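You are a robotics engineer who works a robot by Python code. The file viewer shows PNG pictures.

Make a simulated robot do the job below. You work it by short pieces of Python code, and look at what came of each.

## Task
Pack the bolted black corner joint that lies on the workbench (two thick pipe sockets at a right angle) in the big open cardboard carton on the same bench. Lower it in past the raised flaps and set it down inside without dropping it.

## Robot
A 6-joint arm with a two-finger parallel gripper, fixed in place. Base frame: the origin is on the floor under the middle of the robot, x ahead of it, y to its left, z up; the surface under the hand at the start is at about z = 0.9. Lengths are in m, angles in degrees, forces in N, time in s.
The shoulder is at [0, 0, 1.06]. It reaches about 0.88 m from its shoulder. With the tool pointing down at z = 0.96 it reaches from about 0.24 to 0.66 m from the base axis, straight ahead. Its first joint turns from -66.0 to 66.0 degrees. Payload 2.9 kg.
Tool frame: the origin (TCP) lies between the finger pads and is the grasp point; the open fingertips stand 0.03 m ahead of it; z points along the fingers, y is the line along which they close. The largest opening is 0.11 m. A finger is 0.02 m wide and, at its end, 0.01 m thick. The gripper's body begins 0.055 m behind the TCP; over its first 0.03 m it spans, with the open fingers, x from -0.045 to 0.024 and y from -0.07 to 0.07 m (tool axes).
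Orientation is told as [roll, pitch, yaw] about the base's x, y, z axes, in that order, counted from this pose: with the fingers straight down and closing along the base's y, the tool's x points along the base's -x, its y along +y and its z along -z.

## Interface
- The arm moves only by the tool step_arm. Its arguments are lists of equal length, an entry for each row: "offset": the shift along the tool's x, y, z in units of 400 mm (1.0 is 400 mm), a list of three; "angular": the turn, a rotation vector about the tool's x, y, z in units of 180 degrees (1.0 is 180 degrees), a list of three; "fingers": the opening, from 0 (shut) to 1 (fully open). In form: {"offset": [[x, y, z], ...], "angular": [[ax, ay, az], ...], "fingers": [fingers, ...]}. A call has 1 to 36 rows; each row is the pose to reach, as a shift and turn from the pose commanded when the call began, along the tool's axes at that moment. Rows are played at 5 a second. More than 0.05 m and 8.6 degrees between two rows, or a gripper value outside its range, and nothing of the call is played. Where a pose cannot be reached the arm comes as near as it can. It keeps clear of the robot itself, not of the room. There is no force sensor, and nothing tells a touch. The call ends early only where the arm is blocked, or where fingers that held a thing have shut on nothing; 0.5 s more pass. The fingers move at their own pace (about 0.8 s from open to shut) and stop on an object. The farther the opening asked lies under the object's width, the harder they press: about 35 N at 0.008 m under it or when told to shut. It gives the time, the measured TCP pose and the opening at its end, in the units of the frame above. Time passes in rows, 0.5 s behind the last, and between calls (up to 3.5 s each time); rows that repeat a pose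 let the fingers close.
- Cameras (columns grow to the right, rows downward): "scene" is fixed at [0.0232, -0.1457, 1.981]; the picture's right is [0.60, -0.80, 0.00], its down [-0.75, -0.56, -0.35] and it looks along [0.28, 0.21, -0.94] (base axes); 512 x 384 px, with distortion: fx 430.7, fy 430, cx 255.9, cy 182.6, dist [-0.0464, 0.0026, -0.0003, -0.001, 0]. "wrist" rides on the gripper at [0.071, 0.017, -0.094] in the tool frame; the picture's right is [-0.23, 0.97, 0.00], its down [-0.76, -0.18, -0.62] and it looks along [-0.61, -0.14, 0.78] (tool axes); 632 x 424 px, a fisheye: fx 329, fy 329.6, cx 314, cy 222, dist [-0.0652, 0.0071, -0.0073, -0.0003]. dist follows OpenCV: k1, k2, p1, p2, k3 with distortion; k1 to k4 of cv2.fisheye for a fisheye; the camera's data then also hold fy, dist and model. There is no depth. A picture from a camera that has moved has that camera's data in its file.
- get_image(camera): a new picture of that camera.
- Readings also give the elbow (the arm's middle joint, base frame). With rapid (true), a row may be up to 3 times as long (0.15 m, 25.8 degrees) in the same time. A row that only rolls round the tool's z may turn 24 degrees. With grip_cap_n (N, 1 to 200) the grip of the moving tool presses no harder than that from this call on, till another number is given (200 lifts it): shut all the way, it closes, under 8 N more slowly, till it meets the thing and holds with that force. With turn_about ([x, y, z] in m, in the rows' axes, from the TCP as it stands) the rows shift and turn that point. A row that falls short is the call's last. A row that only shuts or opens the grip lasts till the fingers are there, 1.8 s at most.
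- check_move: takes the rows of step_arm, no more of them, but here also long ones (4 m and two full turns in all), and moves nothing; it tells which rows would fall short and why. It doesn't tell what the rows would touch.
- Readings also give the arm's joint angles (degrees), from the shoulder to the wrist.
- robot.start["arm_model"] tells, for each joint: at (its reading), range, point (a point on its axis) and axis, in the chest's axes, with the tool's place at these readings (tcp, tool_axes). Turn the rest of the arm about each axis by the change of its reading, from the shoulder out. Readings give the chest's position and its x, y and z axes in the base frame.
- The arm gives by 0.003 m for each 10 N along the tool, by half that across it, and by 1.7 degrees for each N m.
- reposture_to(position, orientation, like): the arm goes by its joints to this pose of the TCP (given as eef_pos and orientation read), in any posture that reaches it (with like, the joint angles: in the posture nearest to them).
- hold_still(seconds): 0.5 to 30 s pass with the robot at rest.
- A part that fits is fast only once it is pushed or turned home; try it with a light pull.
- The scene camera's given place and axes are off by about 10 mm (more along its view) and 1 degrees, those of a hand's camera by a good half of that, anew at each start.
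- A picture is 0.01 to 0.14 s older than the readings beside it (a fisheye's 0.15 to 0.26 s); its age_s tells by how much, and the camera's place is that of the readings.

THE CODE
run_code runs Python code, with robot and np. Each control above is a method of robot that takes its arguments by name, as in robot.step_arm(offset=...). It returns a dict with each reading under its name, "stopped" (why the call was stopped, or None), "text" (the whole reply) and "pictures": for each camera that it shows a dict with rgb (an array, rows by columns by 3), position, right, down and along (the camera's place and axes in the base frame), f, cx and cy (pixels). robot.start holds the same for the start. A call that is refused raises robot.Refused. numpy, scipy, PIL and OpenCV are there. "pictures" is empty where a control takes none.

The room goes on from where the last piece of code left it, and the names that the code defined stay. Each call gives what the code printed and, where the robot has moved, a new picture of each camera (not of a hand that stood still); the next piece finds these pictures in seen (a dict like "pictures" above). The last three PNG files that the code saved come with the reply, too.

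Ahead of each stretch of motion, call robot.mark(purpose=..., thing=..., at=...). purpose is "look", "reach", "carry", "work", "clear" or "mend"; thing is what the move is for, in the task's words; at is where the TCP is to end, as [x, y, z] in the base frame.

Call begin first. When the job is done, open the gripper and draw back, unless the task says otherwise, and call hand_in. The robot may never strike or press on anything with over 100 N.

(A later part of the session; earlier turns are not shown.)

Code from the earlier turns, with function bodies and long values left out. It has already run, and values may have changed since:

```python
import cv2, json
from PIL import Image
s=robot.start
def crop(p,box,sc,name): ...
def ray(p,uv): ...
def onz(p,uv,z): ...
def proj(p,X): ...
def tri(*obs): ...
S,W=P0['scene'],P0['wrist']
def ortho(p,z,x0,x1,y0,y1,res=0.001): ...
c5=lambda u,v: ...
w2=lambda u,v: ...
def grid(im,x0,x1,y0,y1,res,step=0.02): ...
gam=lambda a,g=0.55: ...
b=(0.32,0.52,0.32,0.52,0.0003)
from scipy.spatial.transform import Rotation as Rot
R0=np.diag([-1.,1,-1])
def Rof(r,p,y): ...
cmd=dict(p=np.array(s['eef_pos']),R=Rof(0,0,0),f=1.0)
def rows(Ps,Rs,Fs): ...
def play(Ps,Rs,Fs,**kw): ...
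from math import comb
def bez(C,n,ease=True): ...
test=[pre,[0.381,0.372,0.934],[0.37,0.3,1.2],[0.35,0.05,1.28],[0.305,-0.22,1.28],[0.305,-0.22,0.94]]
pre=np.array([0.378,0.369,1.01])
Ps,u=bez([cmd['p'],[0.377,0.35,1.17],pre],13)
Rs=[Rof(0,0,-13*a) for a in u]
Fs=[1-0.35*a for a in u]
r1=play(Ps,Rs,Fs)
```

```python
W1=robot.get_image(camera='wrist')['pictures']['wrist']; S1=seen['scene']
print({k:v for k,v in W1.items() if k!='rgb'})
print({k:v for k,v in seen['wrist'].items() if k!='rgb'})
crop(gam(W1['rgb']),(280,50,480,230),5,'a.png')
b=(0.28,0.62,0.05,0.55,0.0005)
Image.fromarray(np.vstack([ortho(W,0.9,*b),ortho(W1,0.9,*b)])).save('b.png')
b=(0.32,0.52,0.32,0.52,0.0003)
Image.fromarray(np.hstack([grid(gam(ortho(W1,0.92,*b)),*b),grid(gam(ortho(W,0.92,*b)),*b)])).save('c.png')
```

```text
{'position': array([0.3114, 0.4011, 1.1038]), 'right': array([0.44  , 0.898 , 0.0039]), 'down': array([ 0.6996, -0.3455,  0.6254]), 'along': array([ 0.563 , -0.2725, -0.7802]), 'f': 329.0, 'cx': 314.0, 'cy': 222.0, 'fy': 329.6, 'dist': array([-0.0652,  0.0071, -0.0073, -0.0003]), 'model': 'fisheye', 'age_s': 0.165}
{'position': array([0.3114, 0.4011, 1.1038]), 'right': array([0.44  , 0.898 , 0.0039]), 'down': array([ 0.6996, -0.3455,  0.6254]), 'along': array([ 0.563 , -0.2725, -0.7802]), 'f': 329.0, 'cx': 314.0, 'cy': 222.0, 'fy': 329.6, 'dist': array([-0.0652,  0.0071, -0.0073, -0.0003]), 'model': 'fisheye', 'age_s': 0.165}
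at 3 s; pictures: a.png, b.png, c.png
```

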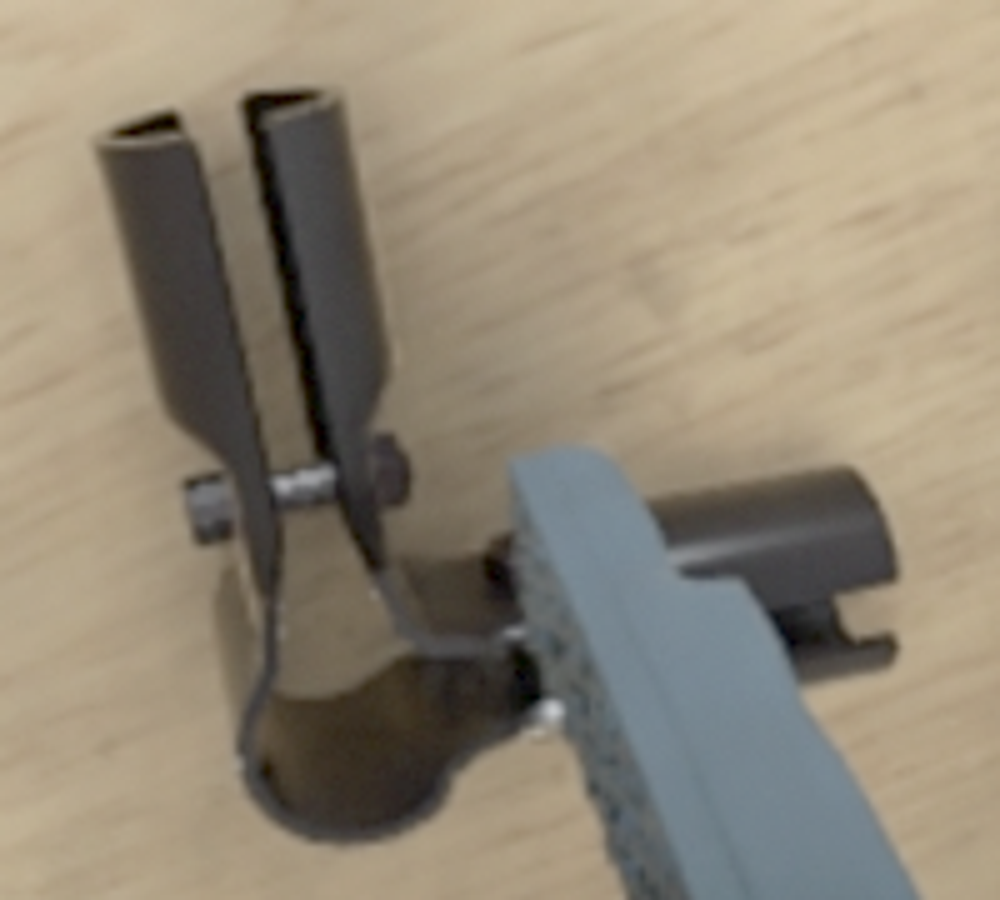

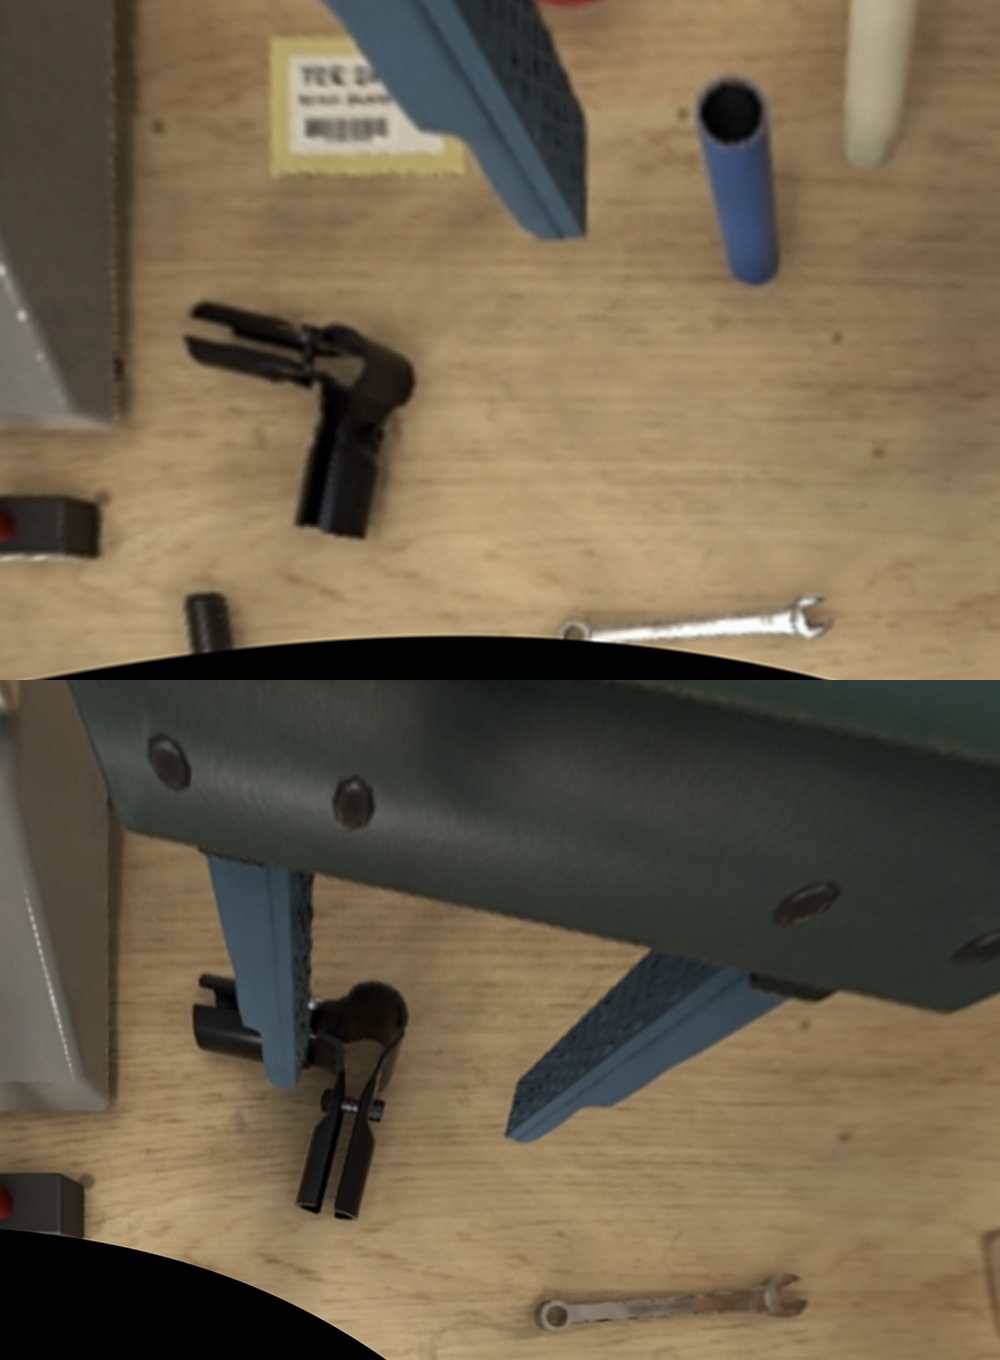

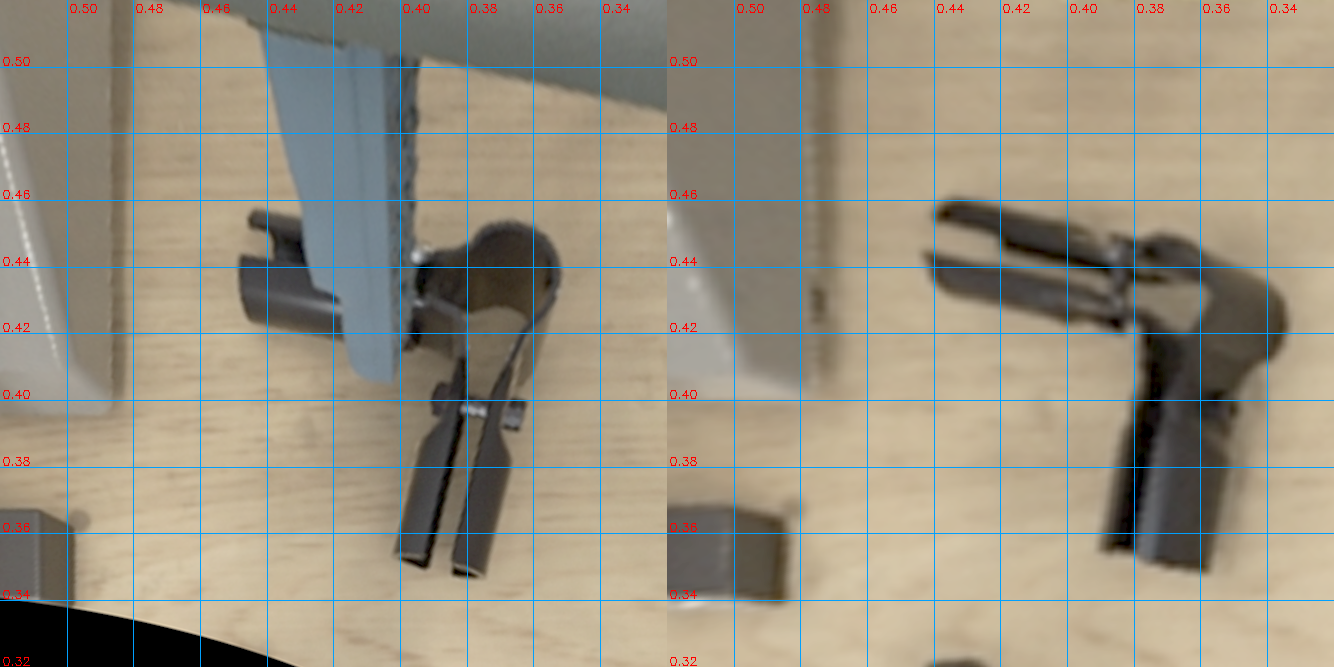

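```python
from scipy.optimize import least_squares
def hp(im):
    g=cv2.cvtColor(im,cv2.COLOR_RGB2GRAY).astype(np.float32)
    return cv2.GaussianBlur(g,(0,0),1.2)-cv2.GaussianBlur(g,(0,0),8)
def woodmask(im):
    f=im.astype(float);R,G,B=f[...,0],f[...,1],f[...,2]
    return (R>85)&(G/(R+1)>0.74)&(G/(R+1)<0.93)&(B/(R+1)<0.78)
def matches(pa,pb,b,z=0.89,h=22,sr=22,thr=0.6):
    A,B=ortho(pa,z,*b),ortho(pb,z,*b);ha,hb=hp(A),hp(B);ma,mb=woodmask(A),woodmask(B);out=[]
    for r in range(h+sr,A.shape[0]-h-sr,20):
        for c in range(h+sr,A.shape[1]-h-sr,20):
            if ma[r-h-4:r+h+4,c-h-4:c+h+4].mean()<0.995 or mb[r-h-4:r+h+4,c-h-4:c+h+4].mean()<0.995: continue
            m=cv2.matchTemplate(hb[r-h-sr:r+h+sr+1,c-h-sr:c+h+sr+1],ha[r-h:r+h+1,c-h:c+h+1],cv2.TM_CCOEFF_NORMED)
            _,v,_,(j,i)=cv2.minMaxLoc(m)
            if v<thr or min(i,j)==0 or max(i,j)==2*sr: continue
            di=0.5*(m[i-1,j]-m[i+1,j])/(m[i-1,j]-2*v+m[i+1,j]);dj=0.5*(m[i,j-1]-m[i,j+1])/(m[i,j-1]-2*v+m[i,j+1])
            Xa=[b[1]-r*b[4],b[3]-c*b[4],z];Xb=[b[1]-(r+i+di-sr)*b[4],b[3]-(c+j+dj-sr)*b[4],z]
            out.append((proj(pa,Xa)[0],proj(pb,Xb)[0]))
    return np.array(out)
bb=(0.15,0.75,-0.1,0.56,0.001)
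M01=matches(W,W1,bb);MS0=matches(S1,W,bb);MS1=matches(S,W1,bb)
print(len(M01),len(MS0),len(MS1))
T0=(np.array(s['eef_pos']),Rof(*s['orientation']));T1=(np.array(r1['eef_pos']),Rof(*r1['orientation']))
def corr(p,x,R=np.eye(3)):
    q=dict(p);D=Rot.from_rotvec(R@x[3:6]).as_matrix()
    q['position']=p['position']+R@x[:3]
    for k in('right','down','along'): q[k]=D@p[k]
    return q
def tips(T,w): return np.array([T[0]+T[1]@np.array([a,b*w/2,0.03]) for b in(1,-1) for a in(0.01,-0.01)])
print(proj(W,tips(T0,0.11)),proj(W1,tips(T1,0.0711)))
def res(x):
    a,b_,c=corr(W,x[:6],T0[1]),corr(W1,x[:6],T1[1]),corr(S,x[6:12]);z=x[12]
    o=[]
    for (p,q,M) in((a,b_,M01),(c,a,MS0),(c,b_,MS1)):
        if len(M): o.append(((onz(p,M[:,0],z)-onz(q,M[:,1],z))[...,:2]/0.001).ravel())
    o+= [x[:3]/0.004,x[3:6]/0.008,x[6:9]/0.01,x[9:12]/0.015]
    return np.concatenate(o)
fit=least_squares(res,np.r_[np.zeros(12),0.89],loss='soft_l1',x_scale=0.01)
X=fit.x;print(X,np.sqrt(np.diag(np.linalg.inv(fit.jac.T@fit.jac))),np.median(abs(fit.fun)))
ims=[]
for p,bx in((W,(400,120,460,190)),(W,(170,165,230,235)),(W1,(365,125,425,195)),(W1,(205,160,265,230))):
    ims.append(np.array(Image.fromarray(gam(p['rgb'],0.7)).crop(bx).resize((360,420),Image.BICUBIC)))
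Image.fromarray(np.hstack(ims)).save('a.png')
```

```text
77 168 68
[[433.9192 135.7169]
 [435.6599 174.7728]
 [194.4679 184.8738]
 [210.658  217.7794]] [[386.8049 138.9766]
 [391.9433 178.85  ]
 [226.4605 173.0199]
 [241.5915 208.2531]]
[-0.0009 -0.0001 -0.0007 -0.0076  0.008   0.0061  0.0072 -0.001  -0.0044
  0.001  -0.002   0.0117  0.8852] [0.0031 0.0034 0.0039 0.0009 0.0012 0.0032 0.0045 0.0046 0.0042 0.0018
 0.0022 0.0032 0.0039] 0.1505807229513767
at 3 s; pictures: a.png
```

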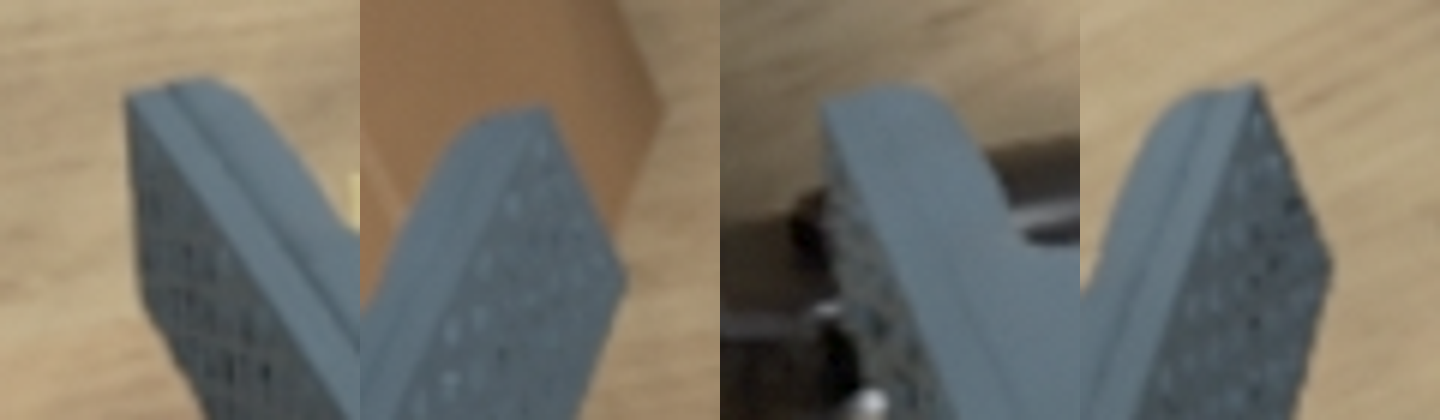

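```python
f0=np.array([(420.5,135.5),(423.2,170),(200.8,181.8),(214,211.2)]);f1=np.array([(381.5,141.2),(234,173.5),(246.8,203.2)])
def res2(x):
    a,b_=corr(W,x[:6],T0[1]),corr(W1,x[:6],T1[1])
    r=res(x); r[-12:-9]*=0.5
    return np.r_[r,(proj(a,tips(T0,0.11))-f0).ravel()/0.7,(proj(b_,tips(T1,0.0711))[[0,2,3]]-f1).ravel()/0.7]
fit=least_squares(res2,X,loss='soft_l1',x_scale=0.01)
X=fit.x;print(X,np.sqrt(np.diag(np.linalg.inv(fit.jac.T@fit.jac))),np.median(abs(fit.fun)),fit.fun[-14:])
Wc,W1c,Sc=corr(W,X[:6],T0[1]),corr(W1,X[:6],T1[1]),corr(S,X[6:12]);zt=X[12]
b=(0.32,0.47,0.33,0.48,0.0003)
Image.fromarray(np.hstack([grid(gam(ortho(p,zt+0.02,*b)),*b) for p in(W1c,Wc,Sc)])).save('c.png')
a5=lambda u,v:(280+u/5-.5,50+v/5-.5); c8=lambda u,v:(440+u/8-.5,10+v/8-.5)
print('bolt B',tri((W1c,a5(512,635)),(Wc,c8(485,640))))
print('tipB inner top',tri((W1c,a5(898,578)),(Wc,c8(724,677))))
print('tipB outer top',tri((W1c,a5(893,637)),(Wc,c8(712,722))))
print('bolt A head',tri((W1c,a5(200,512)),(Wc,c8(325,450))))
print('tipA outer top',tri((W1c,a5(192,138)),(Wc,c8(432,207))))
print('A edges',onz(W1c,[a5(97,145),a5(338,92),a5(160,400),a5(390,365),a5(300,487)],zt+0.019))
```

```text
[ 0.0049  0.0016 -0.0144 -0.009   0.0074  0.0076 -0.0002 -0.0009  0.0103
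  0.0027 -0.0028  0.0101  0.8978] [0.0005 0.0003 0.0008 0.0005 0.0012 0.0011 0.0023 0.0018 0.0019 0.0016
 0.0022 0.0011 0.0007] 0.15842125869158785 [ 0.3315 -0.9165  0.5408  0.9067  3.2904  0.7506  5.2983  2.3283 -5.5293
 -3.7022 -1.7566 -3.3605 -0.5064  0.5112]
bolt B (array([0.4334, 0.3975, 0.92  ]), [0.0007, 0.0007])
tipB inner top (array([0.4415, 0.4527, 0.9288]), [0.0005, 0.0005])
tipB outer top (array([0.451 , 0.4498, 0.9285]), [0.0006, 0.0006])
bolt A head (array([0.3961, 0.3655, 0.9186]), [0.0004, 0.0004])
tipA outer top (array([0.3475, 0.3886, 0.9283]), [0.0004, 0.0004])
A edges [[0.345  0.3768 0.9168]
 [0.3517 0.4065 0.9168]
 [0.38   0.3678 0.9168]
 [0.3887 0.3971 0.9168]
 [0.3999 0.379  0.9168]]
at 3 s; pictures: c.png
```

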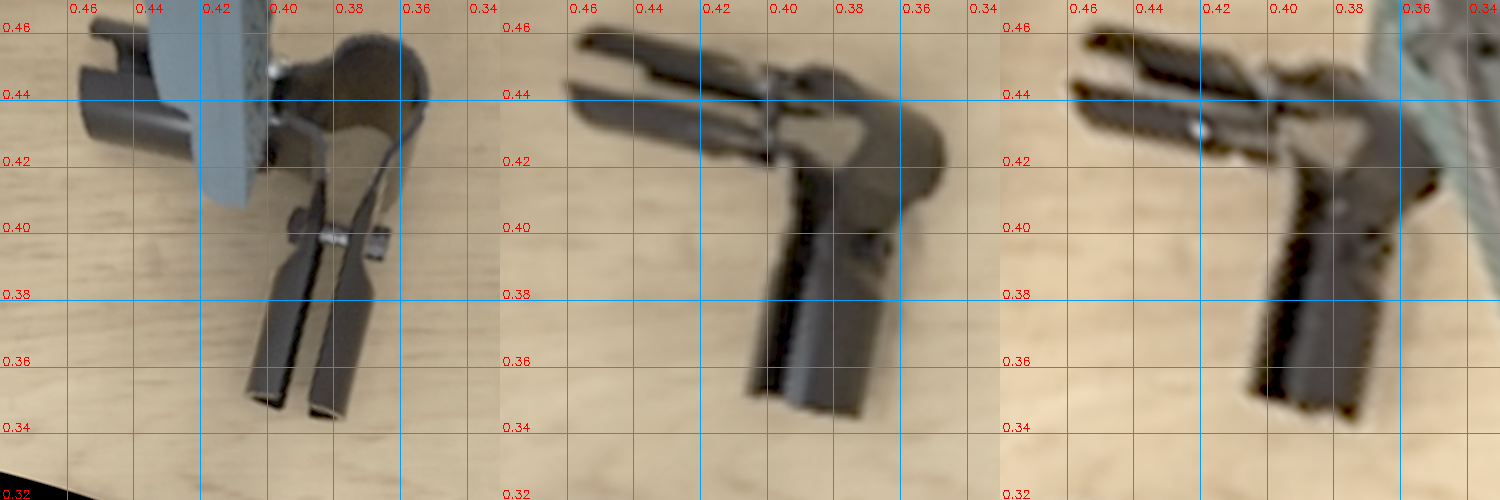

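```python
g=np.array([0.377,0.385,0.934])
robot.mark(purpose="reach",thing="bolted black corner joint",at=g.tolist())
Ps,u=bez([cmd['p'],[0.377,0.385,0.99],[0.377,0.385,0.97],g],7)
r2=play(Ps,[Rof(0,0,-13-1.2*a) for a in u],[0.65-0.1*a for a in u])
```

```text
clock: 4.9
eef_pos: [0.3774, 0.3859, 0.934]
orientation: [0.0, -0.2, -14.0]
gripper_width: 0.061
joint angles: [-45.7, 43.8, 0.0, 84.2, 0.3, 51.9, 59.6]
elbow: [0.1955, 0.1984, 1.3071]
joints allow a turn about the tool's z of: [110.0, -230.0]
chest position: [0.0007, -0.0001, 1.0602]
chest axes: [[1.0, 0.0, 0.0], [0.0, 1.0, 0.0], [0.0, 0.0, 1.0]]
stopped None
at 5 s; pictures: scene, wrist
```

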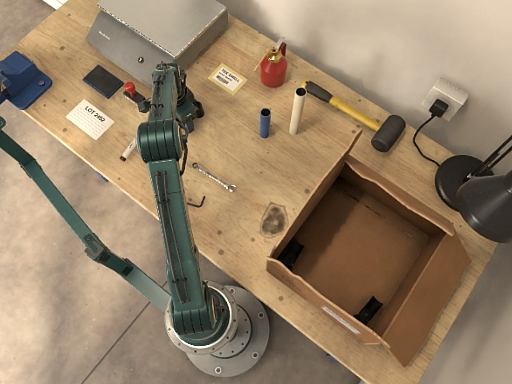

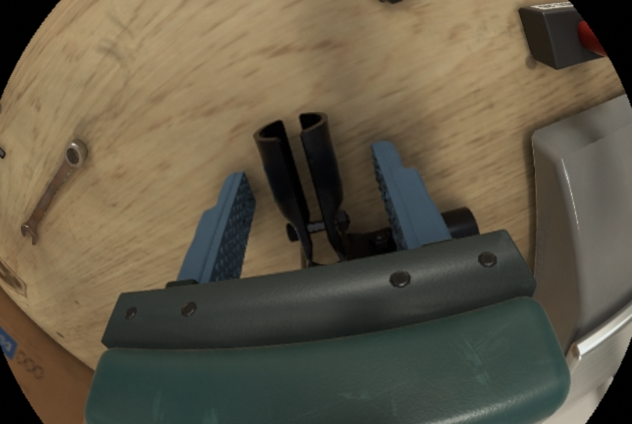

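```python
def TT(r): return (np.array(r['eef_pos']),Rof(*r['orientation']))
T2=TT(r2);W2c=corr(seen['wrist'],X[:6],T2[1])
E=(onz(W2c,[(254,136),(327,117),(276,205),(343,195),(316,227)],0.917)-T2[0])@T2[1]
print(E, E[:4,1].mean())
if abs(E[:4,1].mean())<0.004:
    dy=E[:4,1].mean()
    p=cmd['p']+cmd['R'][:,1]*dy
    robot.mark(purpose="reach",thing="bolted black corner joint",at=p.tolist())
    r3=play([p],[cmd['R']],[0.0],grip_cap_n=40)
```

```text
[[ 0.0303 -0.0178  0.0169]
 [ 0.0309  0.0133  0.0169]
 [-0.0056 -0.0192  0.017 ]
 [-0.0077  0.0122  0.017 ]
 [-0.023  -0.0041  0.0171]] -0.00288219528646414
clock: 5.9
eef_pos: [0.3755, 0.3837, 0.9345]
orientation: [0.0, -0.2, -14.0]
gripper_width: 0.0311
joint angles: [-45.6, 43.4, 0.0, 85.1, 0.3, 51.5, 59.3]
elbow: [0.1928, 0.1936, 1.3073]
joints allow a turn about the tool's z of: [110.0, -230.0]
chest position: [0.0007, -0.0001, 1.0602]
chest axes: [[1.0, 0.0, 0.0], [0.0, 1.0, 0.0], [0.0, 0.0, 1.0]]
stopped None
at 6 s; pictures: scene, wrist
```

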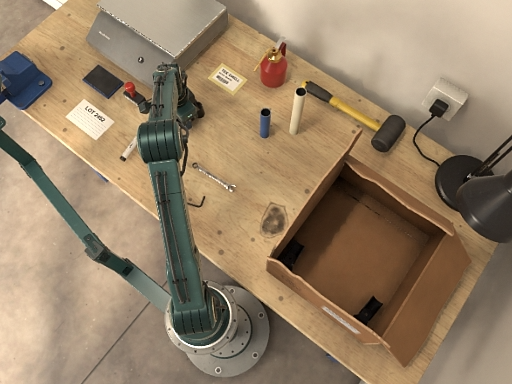

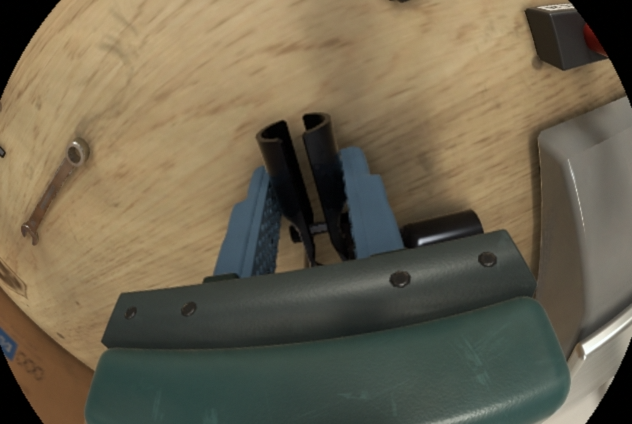

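```python
W3=seen['wrist'];T3=TT(r3)
print('far flap right top',tri((Sc,c5(988,600)),(Wc,w2(47,550))))
def ony(p,uv,y):
    d=ray(p,uv);return p['position']+d*(y-p['position'][1])/d[1]
# left flap top edge: plane through the scene camera
n=np.cross(ray(Sc,c5(530,68)),ray(Sc,c5(100,660)))
for uv in((10/4,385/4),(150/4,725/4),(330/4,1005/4),(440/4,1160/4),(530/4,440/4)):
    d=ray(Wc,uv);print('left flap',Wc['position']+d*((Sc['position']-Wc['position'])@n)/(d@n))
print('wall bottom',onz(Wc,[w2(440,368),w2(305,0)],zt))
print('floor corners',onz(Sc,[c5(420,305),c5(870,600),c5(600,1030),c5(60,775),c5(540,1145)],zt))
print('parts',onz(Sc,[c5(245,655),c5(592,905),c5(640,942)],zt+0.015))
for z in (1.15,1.18):
    print(z,'near',onz(Sc,[c5(65,712),c5(210,805),c5(675,1160)],z)[:,:2].ravel(),'far',onz(Sc,[c5(450,232),c5(545,315),c5(770,470),c5(988,600)],z)[:,:2].ravel())
over=np.array([0.305,-0.215,1.27])
C=[cmd['p'],[0.376,0.383,1.2],[0.375,0.36,1.31],[0.36,0.05,1.31],[0.32,-0.17,1.31],over]
Ps,u=bez(C,28);Rs=[Rof(0,0,-14.2+9.2*a) for a in u]
print(Ps,np.linalg.norm(np.diff(Ps,axis=0),axis=1).max())
print(robot.check_move(**rows(Ps,Rs,[0]*len(Ps)))['text'])
```

```text
far flap right top (array([ 0.4363, -0.3391,  1.1354]), [0.0001, 0.0001])
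left flap [ 0.2384 -0.0663  1.1907]
left flap [ 0.3165 -0.065   1.1908]
left flap [ 0.3868 -0.0638  1.1901]
left flap [ 0.4302 -0.0634  1.1925]
left flap [ 0.3242 -0.051   1.0458]
wall bottom [[ 0.5117 -0.0584  0.8978]
 [ 0.1892 -0.0559  0.8978]]
floor corners [[ 0.5099 -0.0612  0.8978]
 [ 0.5134 -0.3421  0.8978]
 [ 0.2436 -0.3422  0.8978]
 [ 0.1849 -0.0569  0.8978]
 [ 0.181  -0.3473  0.8978]]
parts [[ 0.2883 -0.0969  0.9128]
 [ 0.2885 -0.3049  0.9128]
 [ 0.2876 -0.3333  0.9128]]
1.15 near [ 0.1685 -0.0644  0.1732 -0.1309  0.17   -0.3441] far [ 0.4336 -0.0726  0.4257 -0.1256  0.4237 -0.2366  0.4294 -0.3358]
1.18 near [ 0.1634 -0.0673  0.1679 -0.1315  0.1648 -0.3371] far [ 0.419  -0.0753  0.4114 -0.1263  0.4094 -0.2334  0.4149 -0.3291]
[[ 0.3763  0.3822  0.9372]
 [ 0.3763  0.3822  0.9464]
 [ 0.3763  0.3822  0.9611]
 [ 0.3762  0.3819  0.981 ]
 [ 0.3762  0.3812  1.0055]
 [ 0.376   0.3795  1.0341]
 [ 0.3758  0.3762  1.0663]
 [ 0.3755  0.3698  1.1013]
 [ 0.3748  0.3587  1.1381]
 [ 0.3736  0.3406  1.1745]
 [ 0.3718  0.3141  1.2076]
 [ 0.3693  0.2799  1.235 ]
 [ 0.3662  0.2404  1.2561]
 [ 0.3626  0.1979  1.2715]
 [ 0.3585  0.1541  1.2826]
 [ 0.3542  0.1101  1.2902]
 [ 0.3495  0.0666  1.2952]
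 [ 0.3447  0.0244  1.298 ]
 [ 0.3397 -0.016   1.2992]
 [ 0.3346 -0.054   1.2989]
 [ 0.3295 -0.0893  1.2975]
 [ 0.3245 -0.1211  1.2949]
 [ 0.3197 -0.1492  1.2914]
 [ 0.3152 -0.1729  1.287 ]
 [ 0.3112 -0.1916  1.282 ]
 [ 0.3079 -0.205   1.2766]
 [ 0.3058 -0.2126  1.2719]
 [ 0.305  -0.215   1.27  ]] 0.04535179846576009
every row is in reach
at 6 s; pictures: scene, wrist
```

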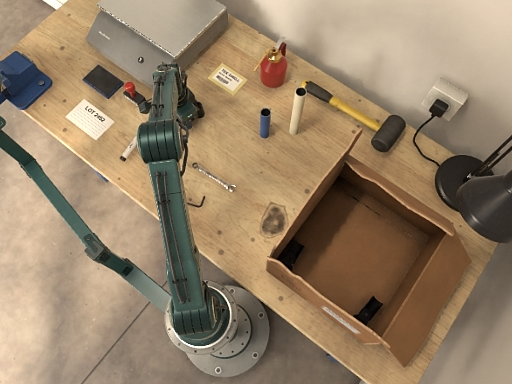

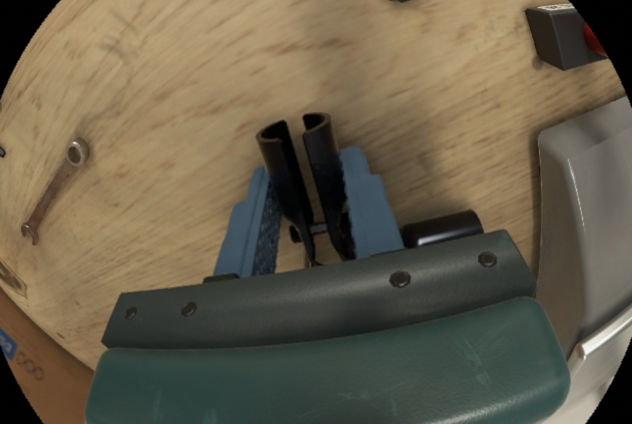

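```python
crop(gam(S['rgb']),(412,110,512,260),6,'a.png');crop(gam(W['rgb']),(0,300,110,424),6,'b.png')
for z in(1.1,1.2,1.3,1.4): print(z,onz(Sc,[(456,195),(462,215),(478,234),(500,242),(470,180)],z)[:,:2].round(3).tolist())
for uv in((47,351),(0,328),(25,393)):
    print(uv,[ony(Wc,uv,y).round(3).tolist() for y in(-0.25,-0.3,-0.35,-0.4)])
```

```text
1.1 [[0.539, -0.311], [0.506, -0.344], [0.489, -0.392], [0.502, -0.439], [0.591, -0.32]]
1.2 [[0.481, -0.293], [0.452, -0.322], [0.436, -0.365], [0.448, -0.406], [0.527, -0.301]]
1.3 [[0.423, -0.274], [0.397, -0.3], [0.384, -0.337], [0.394, -0.373], [0.463, -0.281]]
1.4 [[0.365, -0.256], [0.343, -0.278], [0.332, -0.309], [0.34, -0.341], [0.4, -0.262]]
(47, 351) [[0.494, -0.25, 1.229], [0.52, -0.3, 1.215], [0.545, -0.35, 1.201], [0.571, -0.4, 1.187]]
(0, 328) [[0.414, -0.25, 1.258], [0.429, -0.3, 1.248], [0.445, -0.35, 1.238], [0.461, -0.4, 1.227]]
(25, 393) [[0.48, -0.25, 1.308], [0.505, -0.3, 1.304], [0.529, -0.35, 1.3], [0.553, -0.4, 1.296]]
at 6 s; pictures: a.png, b.png
```

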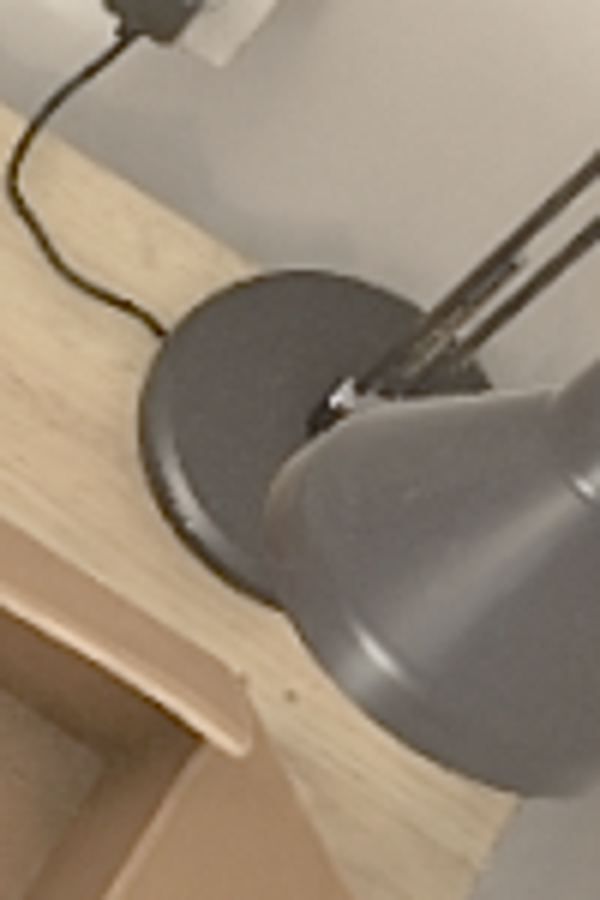

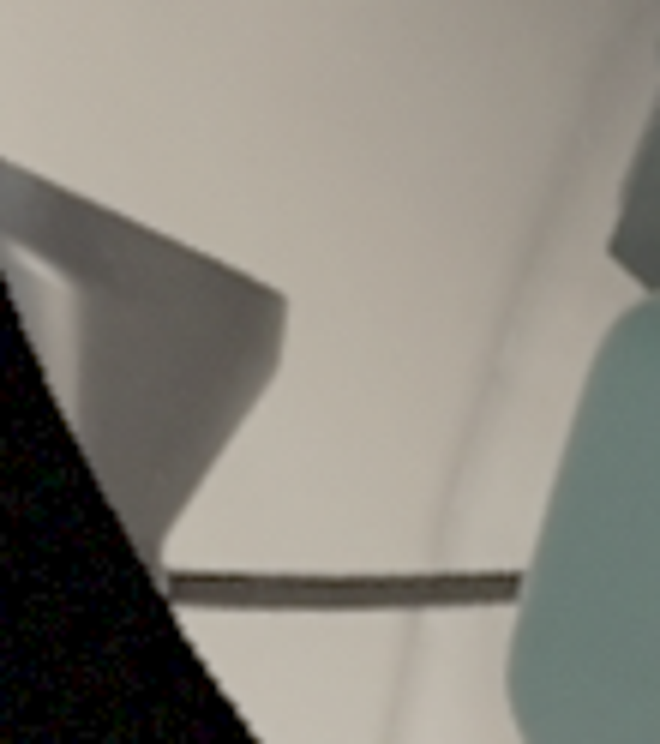

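```python
over=np.array([0.308,-0.21,1.265])
C=[cmd['p'],[0.376,0.383,1.2],[0.375,0.36,1.30],[0.355,0.05,1.30],[0.32,-0.17,1.305],over]
Ps,u=bez(C,28);Rs=[Rof(0,0,-14.2+9.2*a) for a in u]
robot.mark(purpose="carry",thing="bolted black corner joint",at=over.tolist())
r4=play(Ps,Rs,[0]*len(Ps))
```

```text
clock: 11.8
eef_pos: [0.3074, -0.2091, 1.2656]
orientation: [0.0, 0.2, -4.7]
gripper_width: 0.0312
joint angles: [34.5, 5.0, 0.0, 82.3, -1.1, 92.8, -28.6]
elbow: [0.0508, -0.0362, 1.424]
joints allow a turn about the tool's z of: [210.0, -150.0]
chest position: [0.0007, -0.0001, 1.0602]
chest axes: [[1.0, 0.0, 0.0], [0.0, 1.0, 0.0], [0.0, 0.0, 1.0]]
stopped None
at 12 s; pictures: scene, wrist
```

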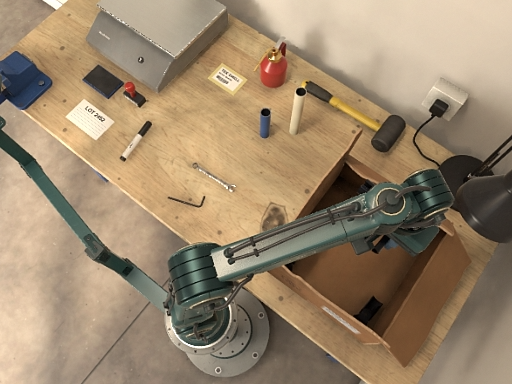

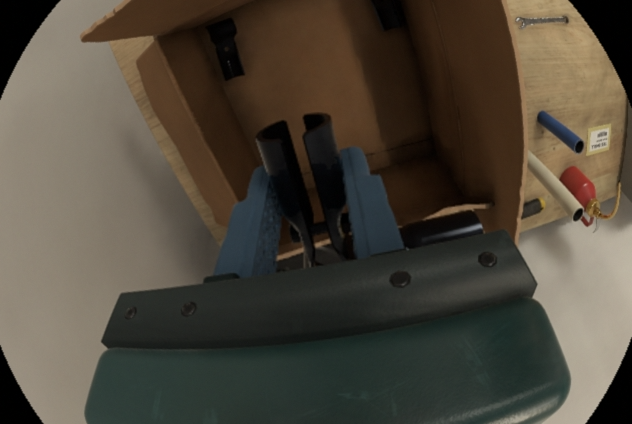

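```python
T4=TT(r4);W4=seen['wrist'];W4c=corr(W4,X[:6],T4[1]);S4=seen['scene']
crop(gam(W4['rgb']),(60,0,560,280),3,'a.png')
b=(0.15,0.55,-0.42,0.0,0.0006)
Image.fromarray(np.hstack([grid(gam(ortho(p,zt+0.006,*b)),*b,step=0.05) for p in(W4c,Sc)])).save('b.png')
crop(gam(S4['rgb'],0.7),(255,140,485,375),5,'c.png')
```

```text
at 12 s; pictures: a.png, b.png, c.png
```

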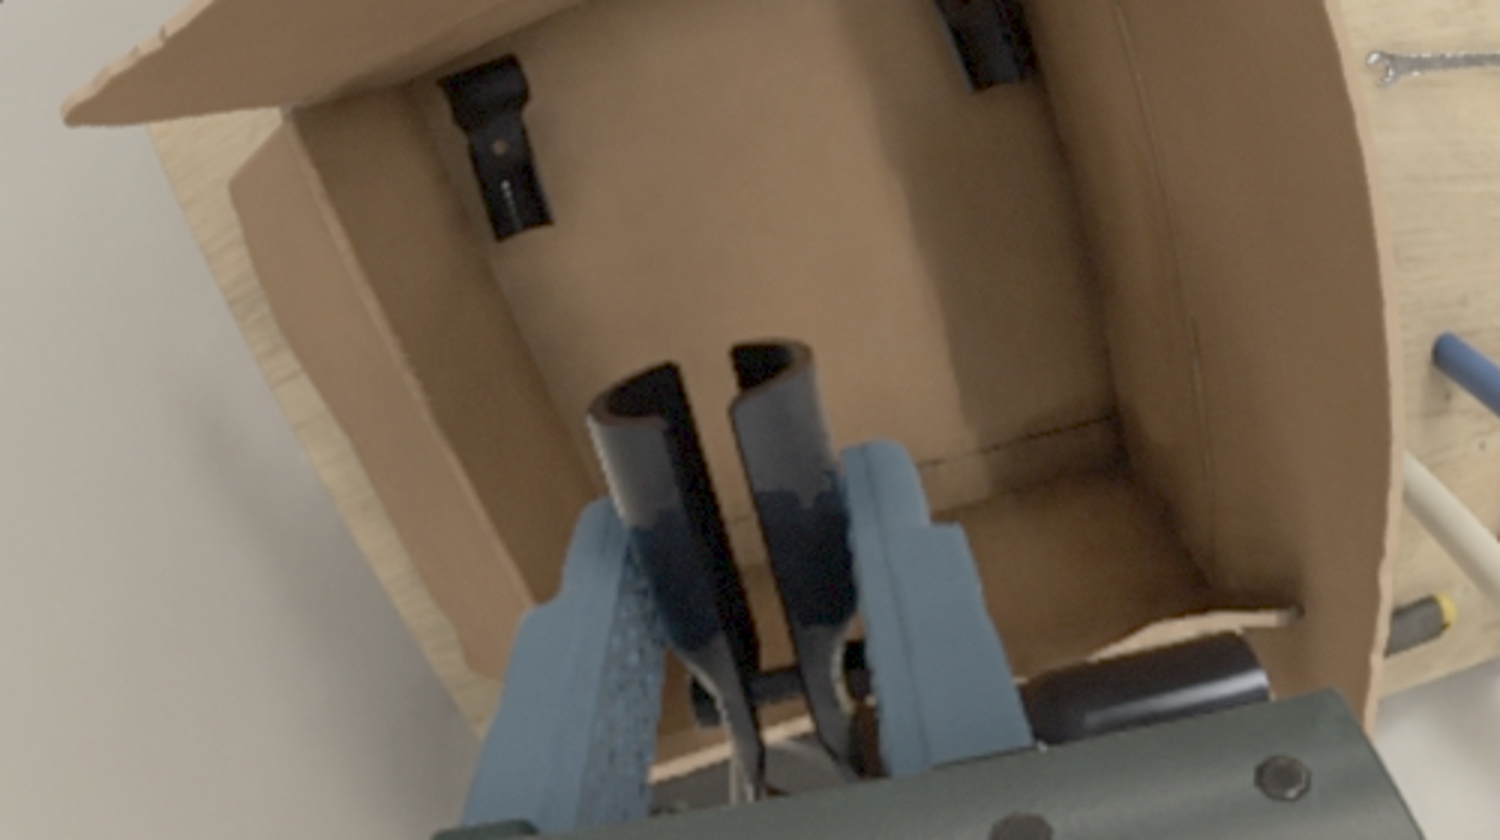

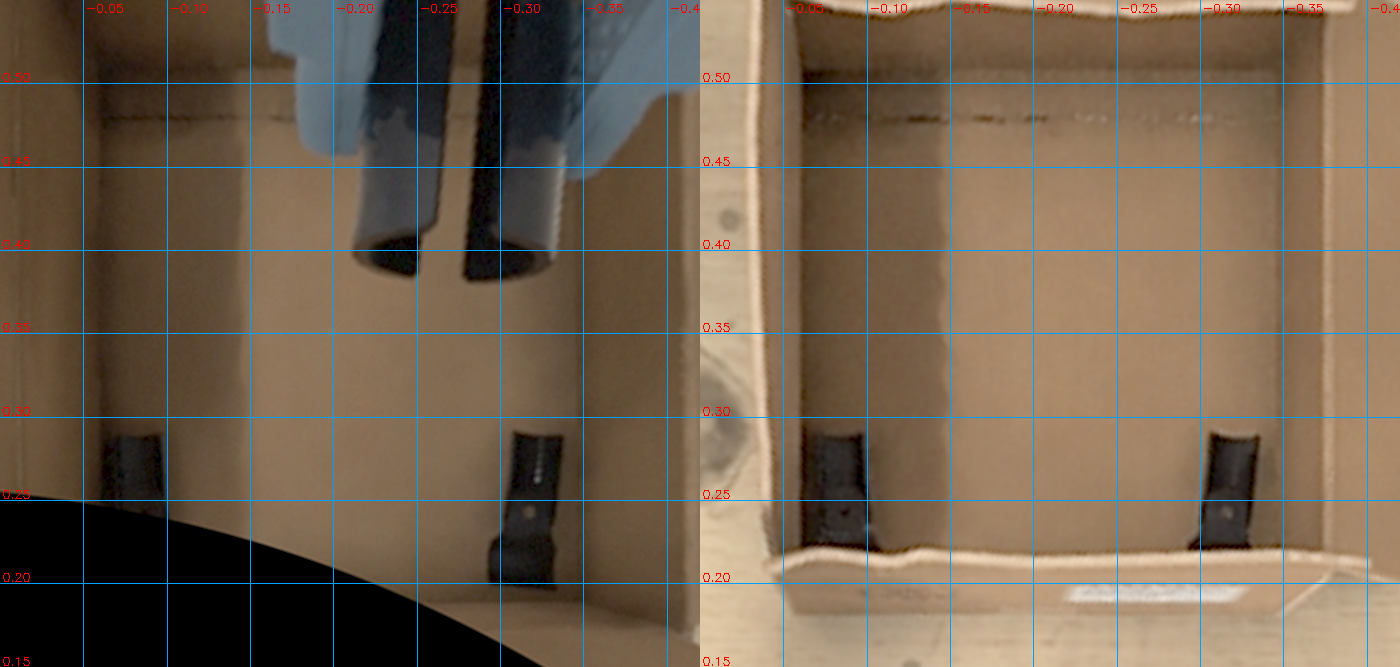

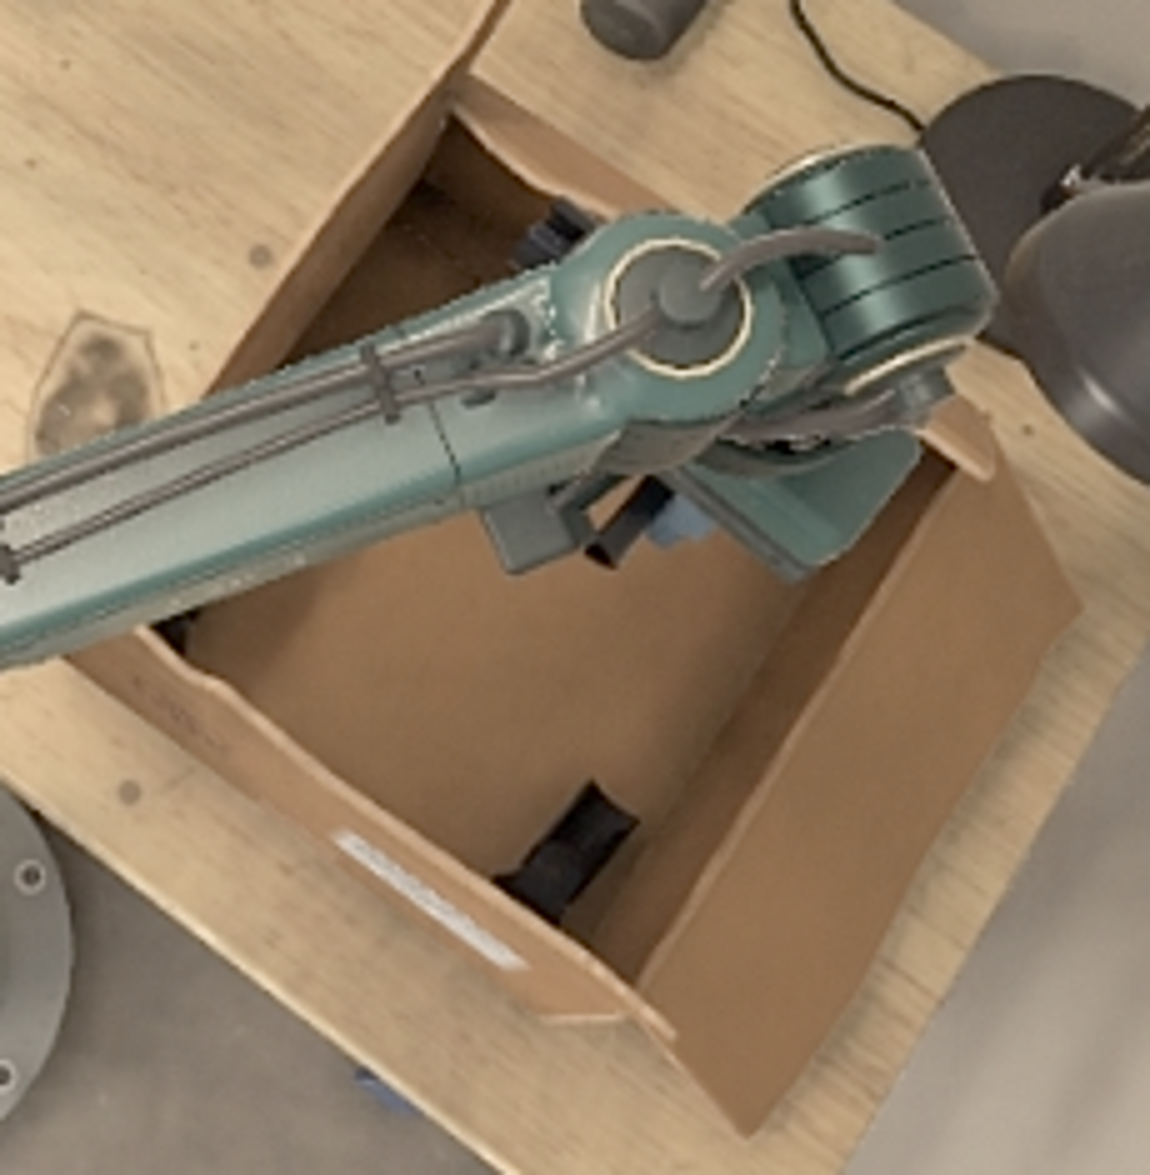

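```python
a3=lambda u,v:(60+u/3-.5,v/3-.5)
print('near flap right top',tri((Sc,c5(675,1160)),(W4c,a3(66,118))))
print('far flap left top',tri((Sc,c5(450,232)),(W4c,a3(1298,614))))
print('near right fold',tri((Sc,c5(635,1120)),(W4c,a3(287,112))))
print('shell hole',tri((Sc,(260+850/8-.5,220+755/8-.5)),(W4c,a3(501,147))))
low=np.array([0.314,-0.21,0.957])
Ps,u=bez([cmd['p'],low],15)
print(robot.check_move(**rows(Ps,[cmd['R']]*15,[0]*15))['text'])
def links(p):
    r=np.hypot(*p[:2]);h=p[2]+0.201-1.06;d=np.hypot(r,h);a=np.arctan2(h,r)+np.arccos((.368**2+d*d-.314**2)/(2*.368*d))
    e=np.r_[p[:2]/r*.368*np.cos(a),1.06+.368*np.sin(a)];t=np.linspace(0,1,50)[:,None]
    return np.array([0,0,1.06])*(1-t)+e*t,e*(1-t)+(p+[0,0,.201])*t
edges=np.vstack([np.linspace([.165,-.065,1.19],[.165,-.34,1.19],50),np.linspace([.18,-.066,1.19],[.5,-.063,1.19],50),np.linspace([.428,-.07,1.14],[.428,-.34,1.14],50)])
for z in(1.1,1.0,0.94): print(z,[np.linalg.norm(l[:,None]-edges,axis=2).min().round(3) for l in links(np.array([.314,-.21,z]))])
```

```text
near flap right top (array([ 0.1675, -0.3404,  1.1703]), [0.0014, 0.0014])
far flap left top (array([ 0.4334, -0.0725,  1.15  ]), [0.0002, 0.0002])
near right fold (array([ 0.1904, -0.3453,  1.046 ]), [0.0019, 0.0019])
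shell hole (array([ 0.2428, -0.3158,  0.9055]), [0.0005, 0.0005])
every row is in reach
1.1 [np.float64(0.143), np.float64(0.165)]
1.0 [np.float64(0.119), np.float64(0.113)]
0.94 [np.float64(0.097), np.float64(0.095)]
at 12 s; pictures: scene, wrist
```

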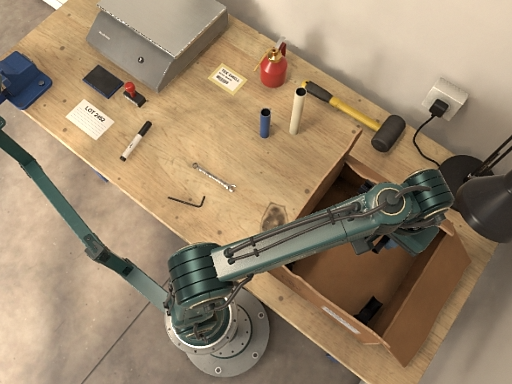

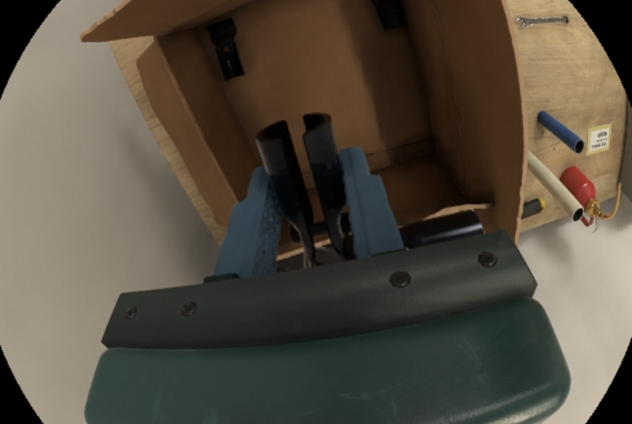

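```python
low=np.array([0.321,-0.21,0.957])
robot.mark(purpose="carry",thing="bolted black corner joint",at=low.tolist())
Ps,u=bez([cmd['p'],low],15)
r5=play(Ps,[cmd['R']]*15,[0]*15)
```

```text
clock: 15.1
eef_pos: [0.3211, -0.2108, 0.9574]
orientation: [-0.1, 0.2, -4.7]
gripper_width: 0.0312
joint angles: [33.1, 22.7, 0.0, 119.5, 0.2, 37.9, -28.4]
elbow: [0.1407, -0.0929, 1.388]
joints allow a turn about the tool's z of: [200.0, -140.0]
chest position: [0.0007, -0.0001, 1.0602]
chest axes: [[1.0, 0.0, 0.0], [0.0, 1.0, 0.0], [0.0, 0.0, 1.0]]
stopped None
at 15 s; pictures: scene, wrist
```

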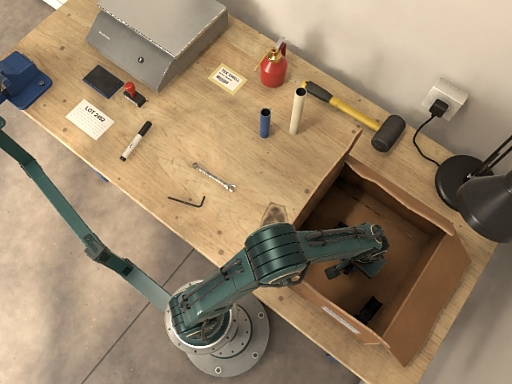

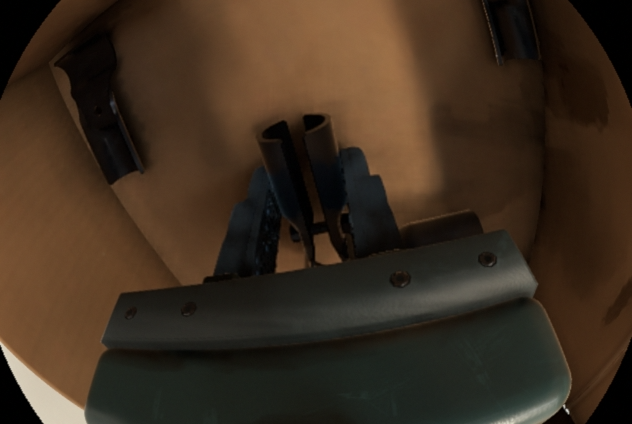

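```python
T5=TT(r5);W5=seen['wrist'];W5c=corr(W5,X[:6],T5[1])
crop(gam(W5['rgb']),(0,0,632,424),2,'a.png')
b=(0.17,0.53,-0.37,-0.03,0.0005)
Image.fromarray(np.hstack([grid(gam(ortho(p,0.904,*b)),*b,step=0.05) for p in(W4c,W5c)])).save('b.png')
print('hole',tri((W5c,(99,111)),(W4c,a3(501,147))))
print('corner',tri((W5c,(142,173)),(W4c,a3(552,223))),tri((W5c,(110,184)),(W4c,a3(499,241))),tri((W5c,(499,64)),(W4c,a3(973,91))))
```

```text
hole (array([ 0.2437, -0.3155,  0.9082]), [0.0006, 0.0006])
corner (array([ 0.2903, -0.3054,  0.9138]), [0.0011, 0.0011]) (array([ 0.2878, -0.3334,  0.9135]), [0.0005, 0.0005]) (array([ 0.2892, -0.099 ,  0.9136]), [0.0017, 0.0017])
at 15 s; pictures: a.png, b.png
```

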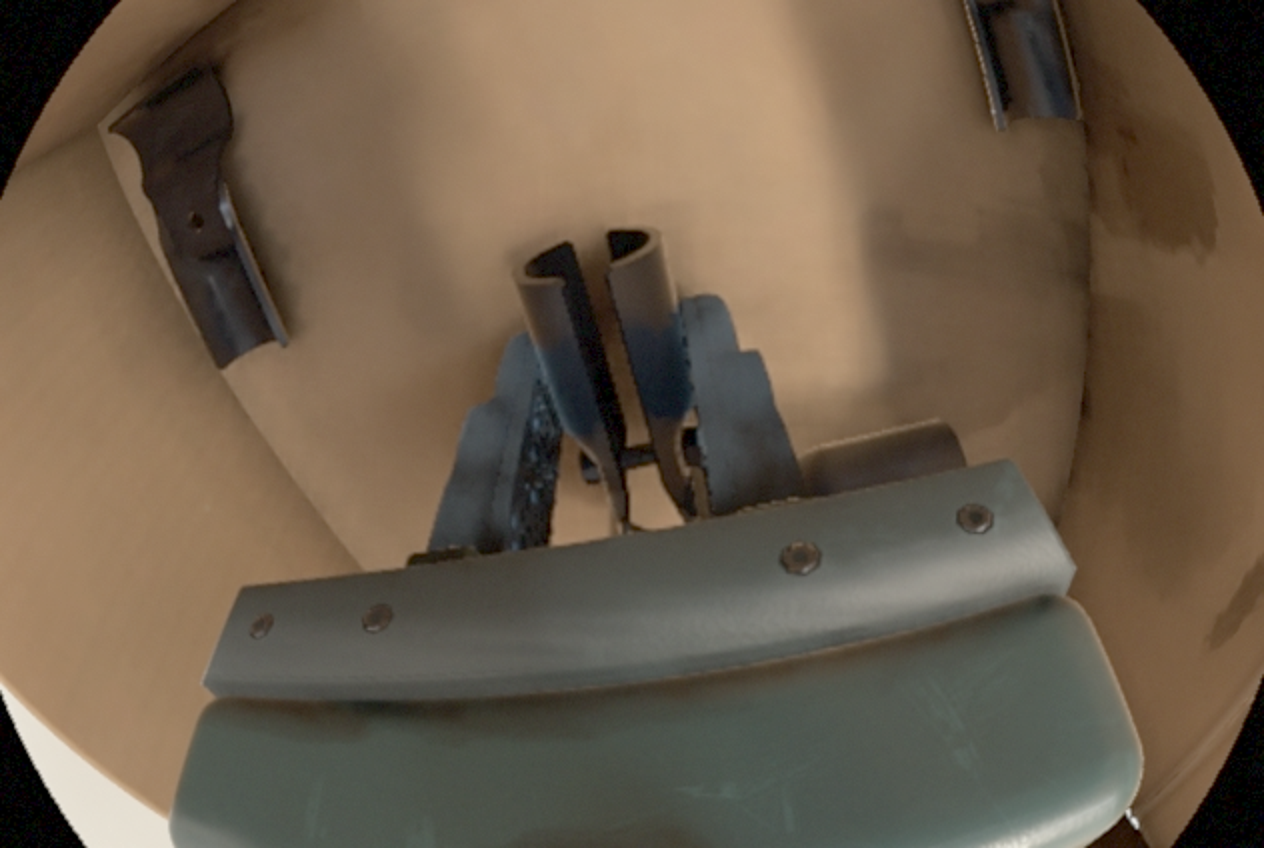

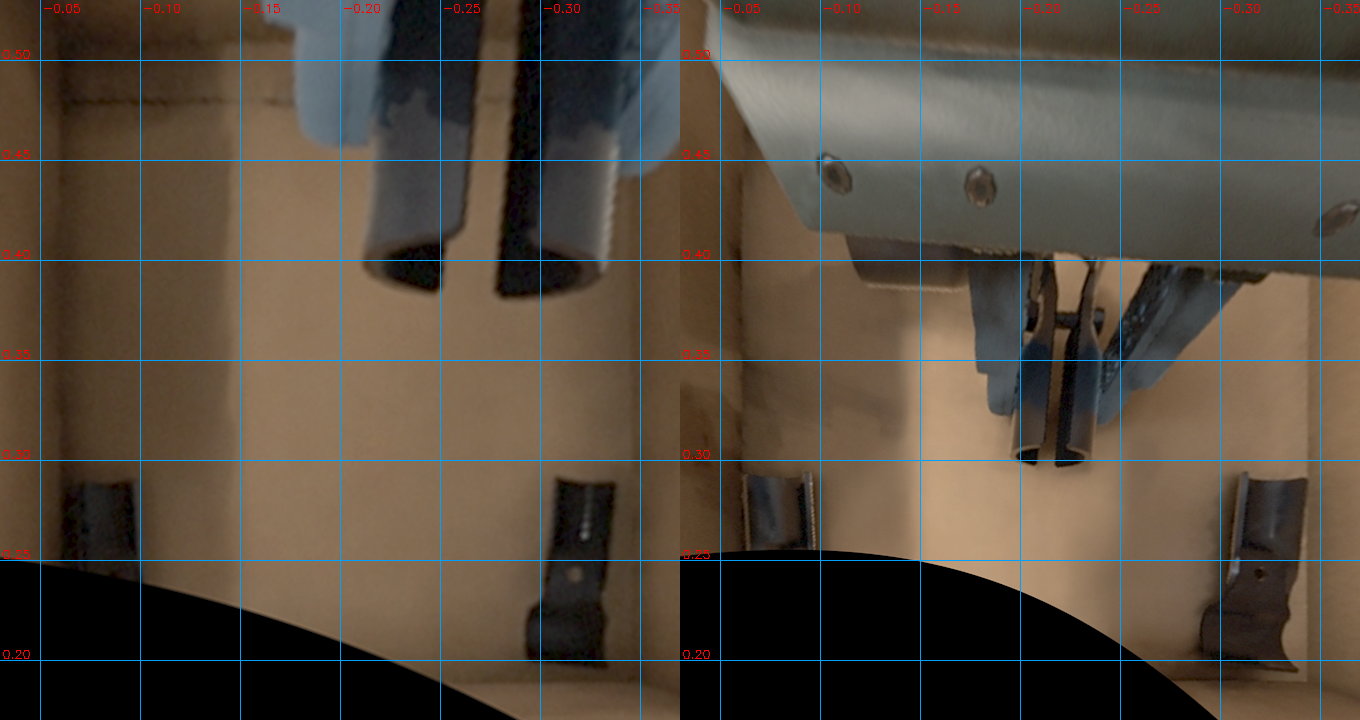

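```python
dn=np.array([0.321,-0.21,0.937])
robot.mark(purpose="carry",thing="bolted black corner joint",at=dn.tolist())
Ps,u=bez([cmd['p'],dn],5)
r6=play(Ps,[cmd['R']]*5,[0]*5)
```

```text
clock: 16.4
eef_pos: [0.3207, -0.2106, 0.9417]
orientation: [0.0, 0.1, -4.7]
gripper_width: 0.0312
joint angles: [33.2, 24.6, 0.0, 120.3, 0.0, 35.2, -28.5]
elbow: [0.1524, -0.0997, 1.3814]
joints allow a turn about the tool's z of: [200.0, -140.0]
chest position: [0.0006, 0.0, 1.0602]
chest axes: [[1.0, 0.0, 0.0001], [0.0, 1.0, -0.0001], [-0.0001, 0.0001, 1.0]]
stopped None
at 16 s; pictures: scene, wrist
```

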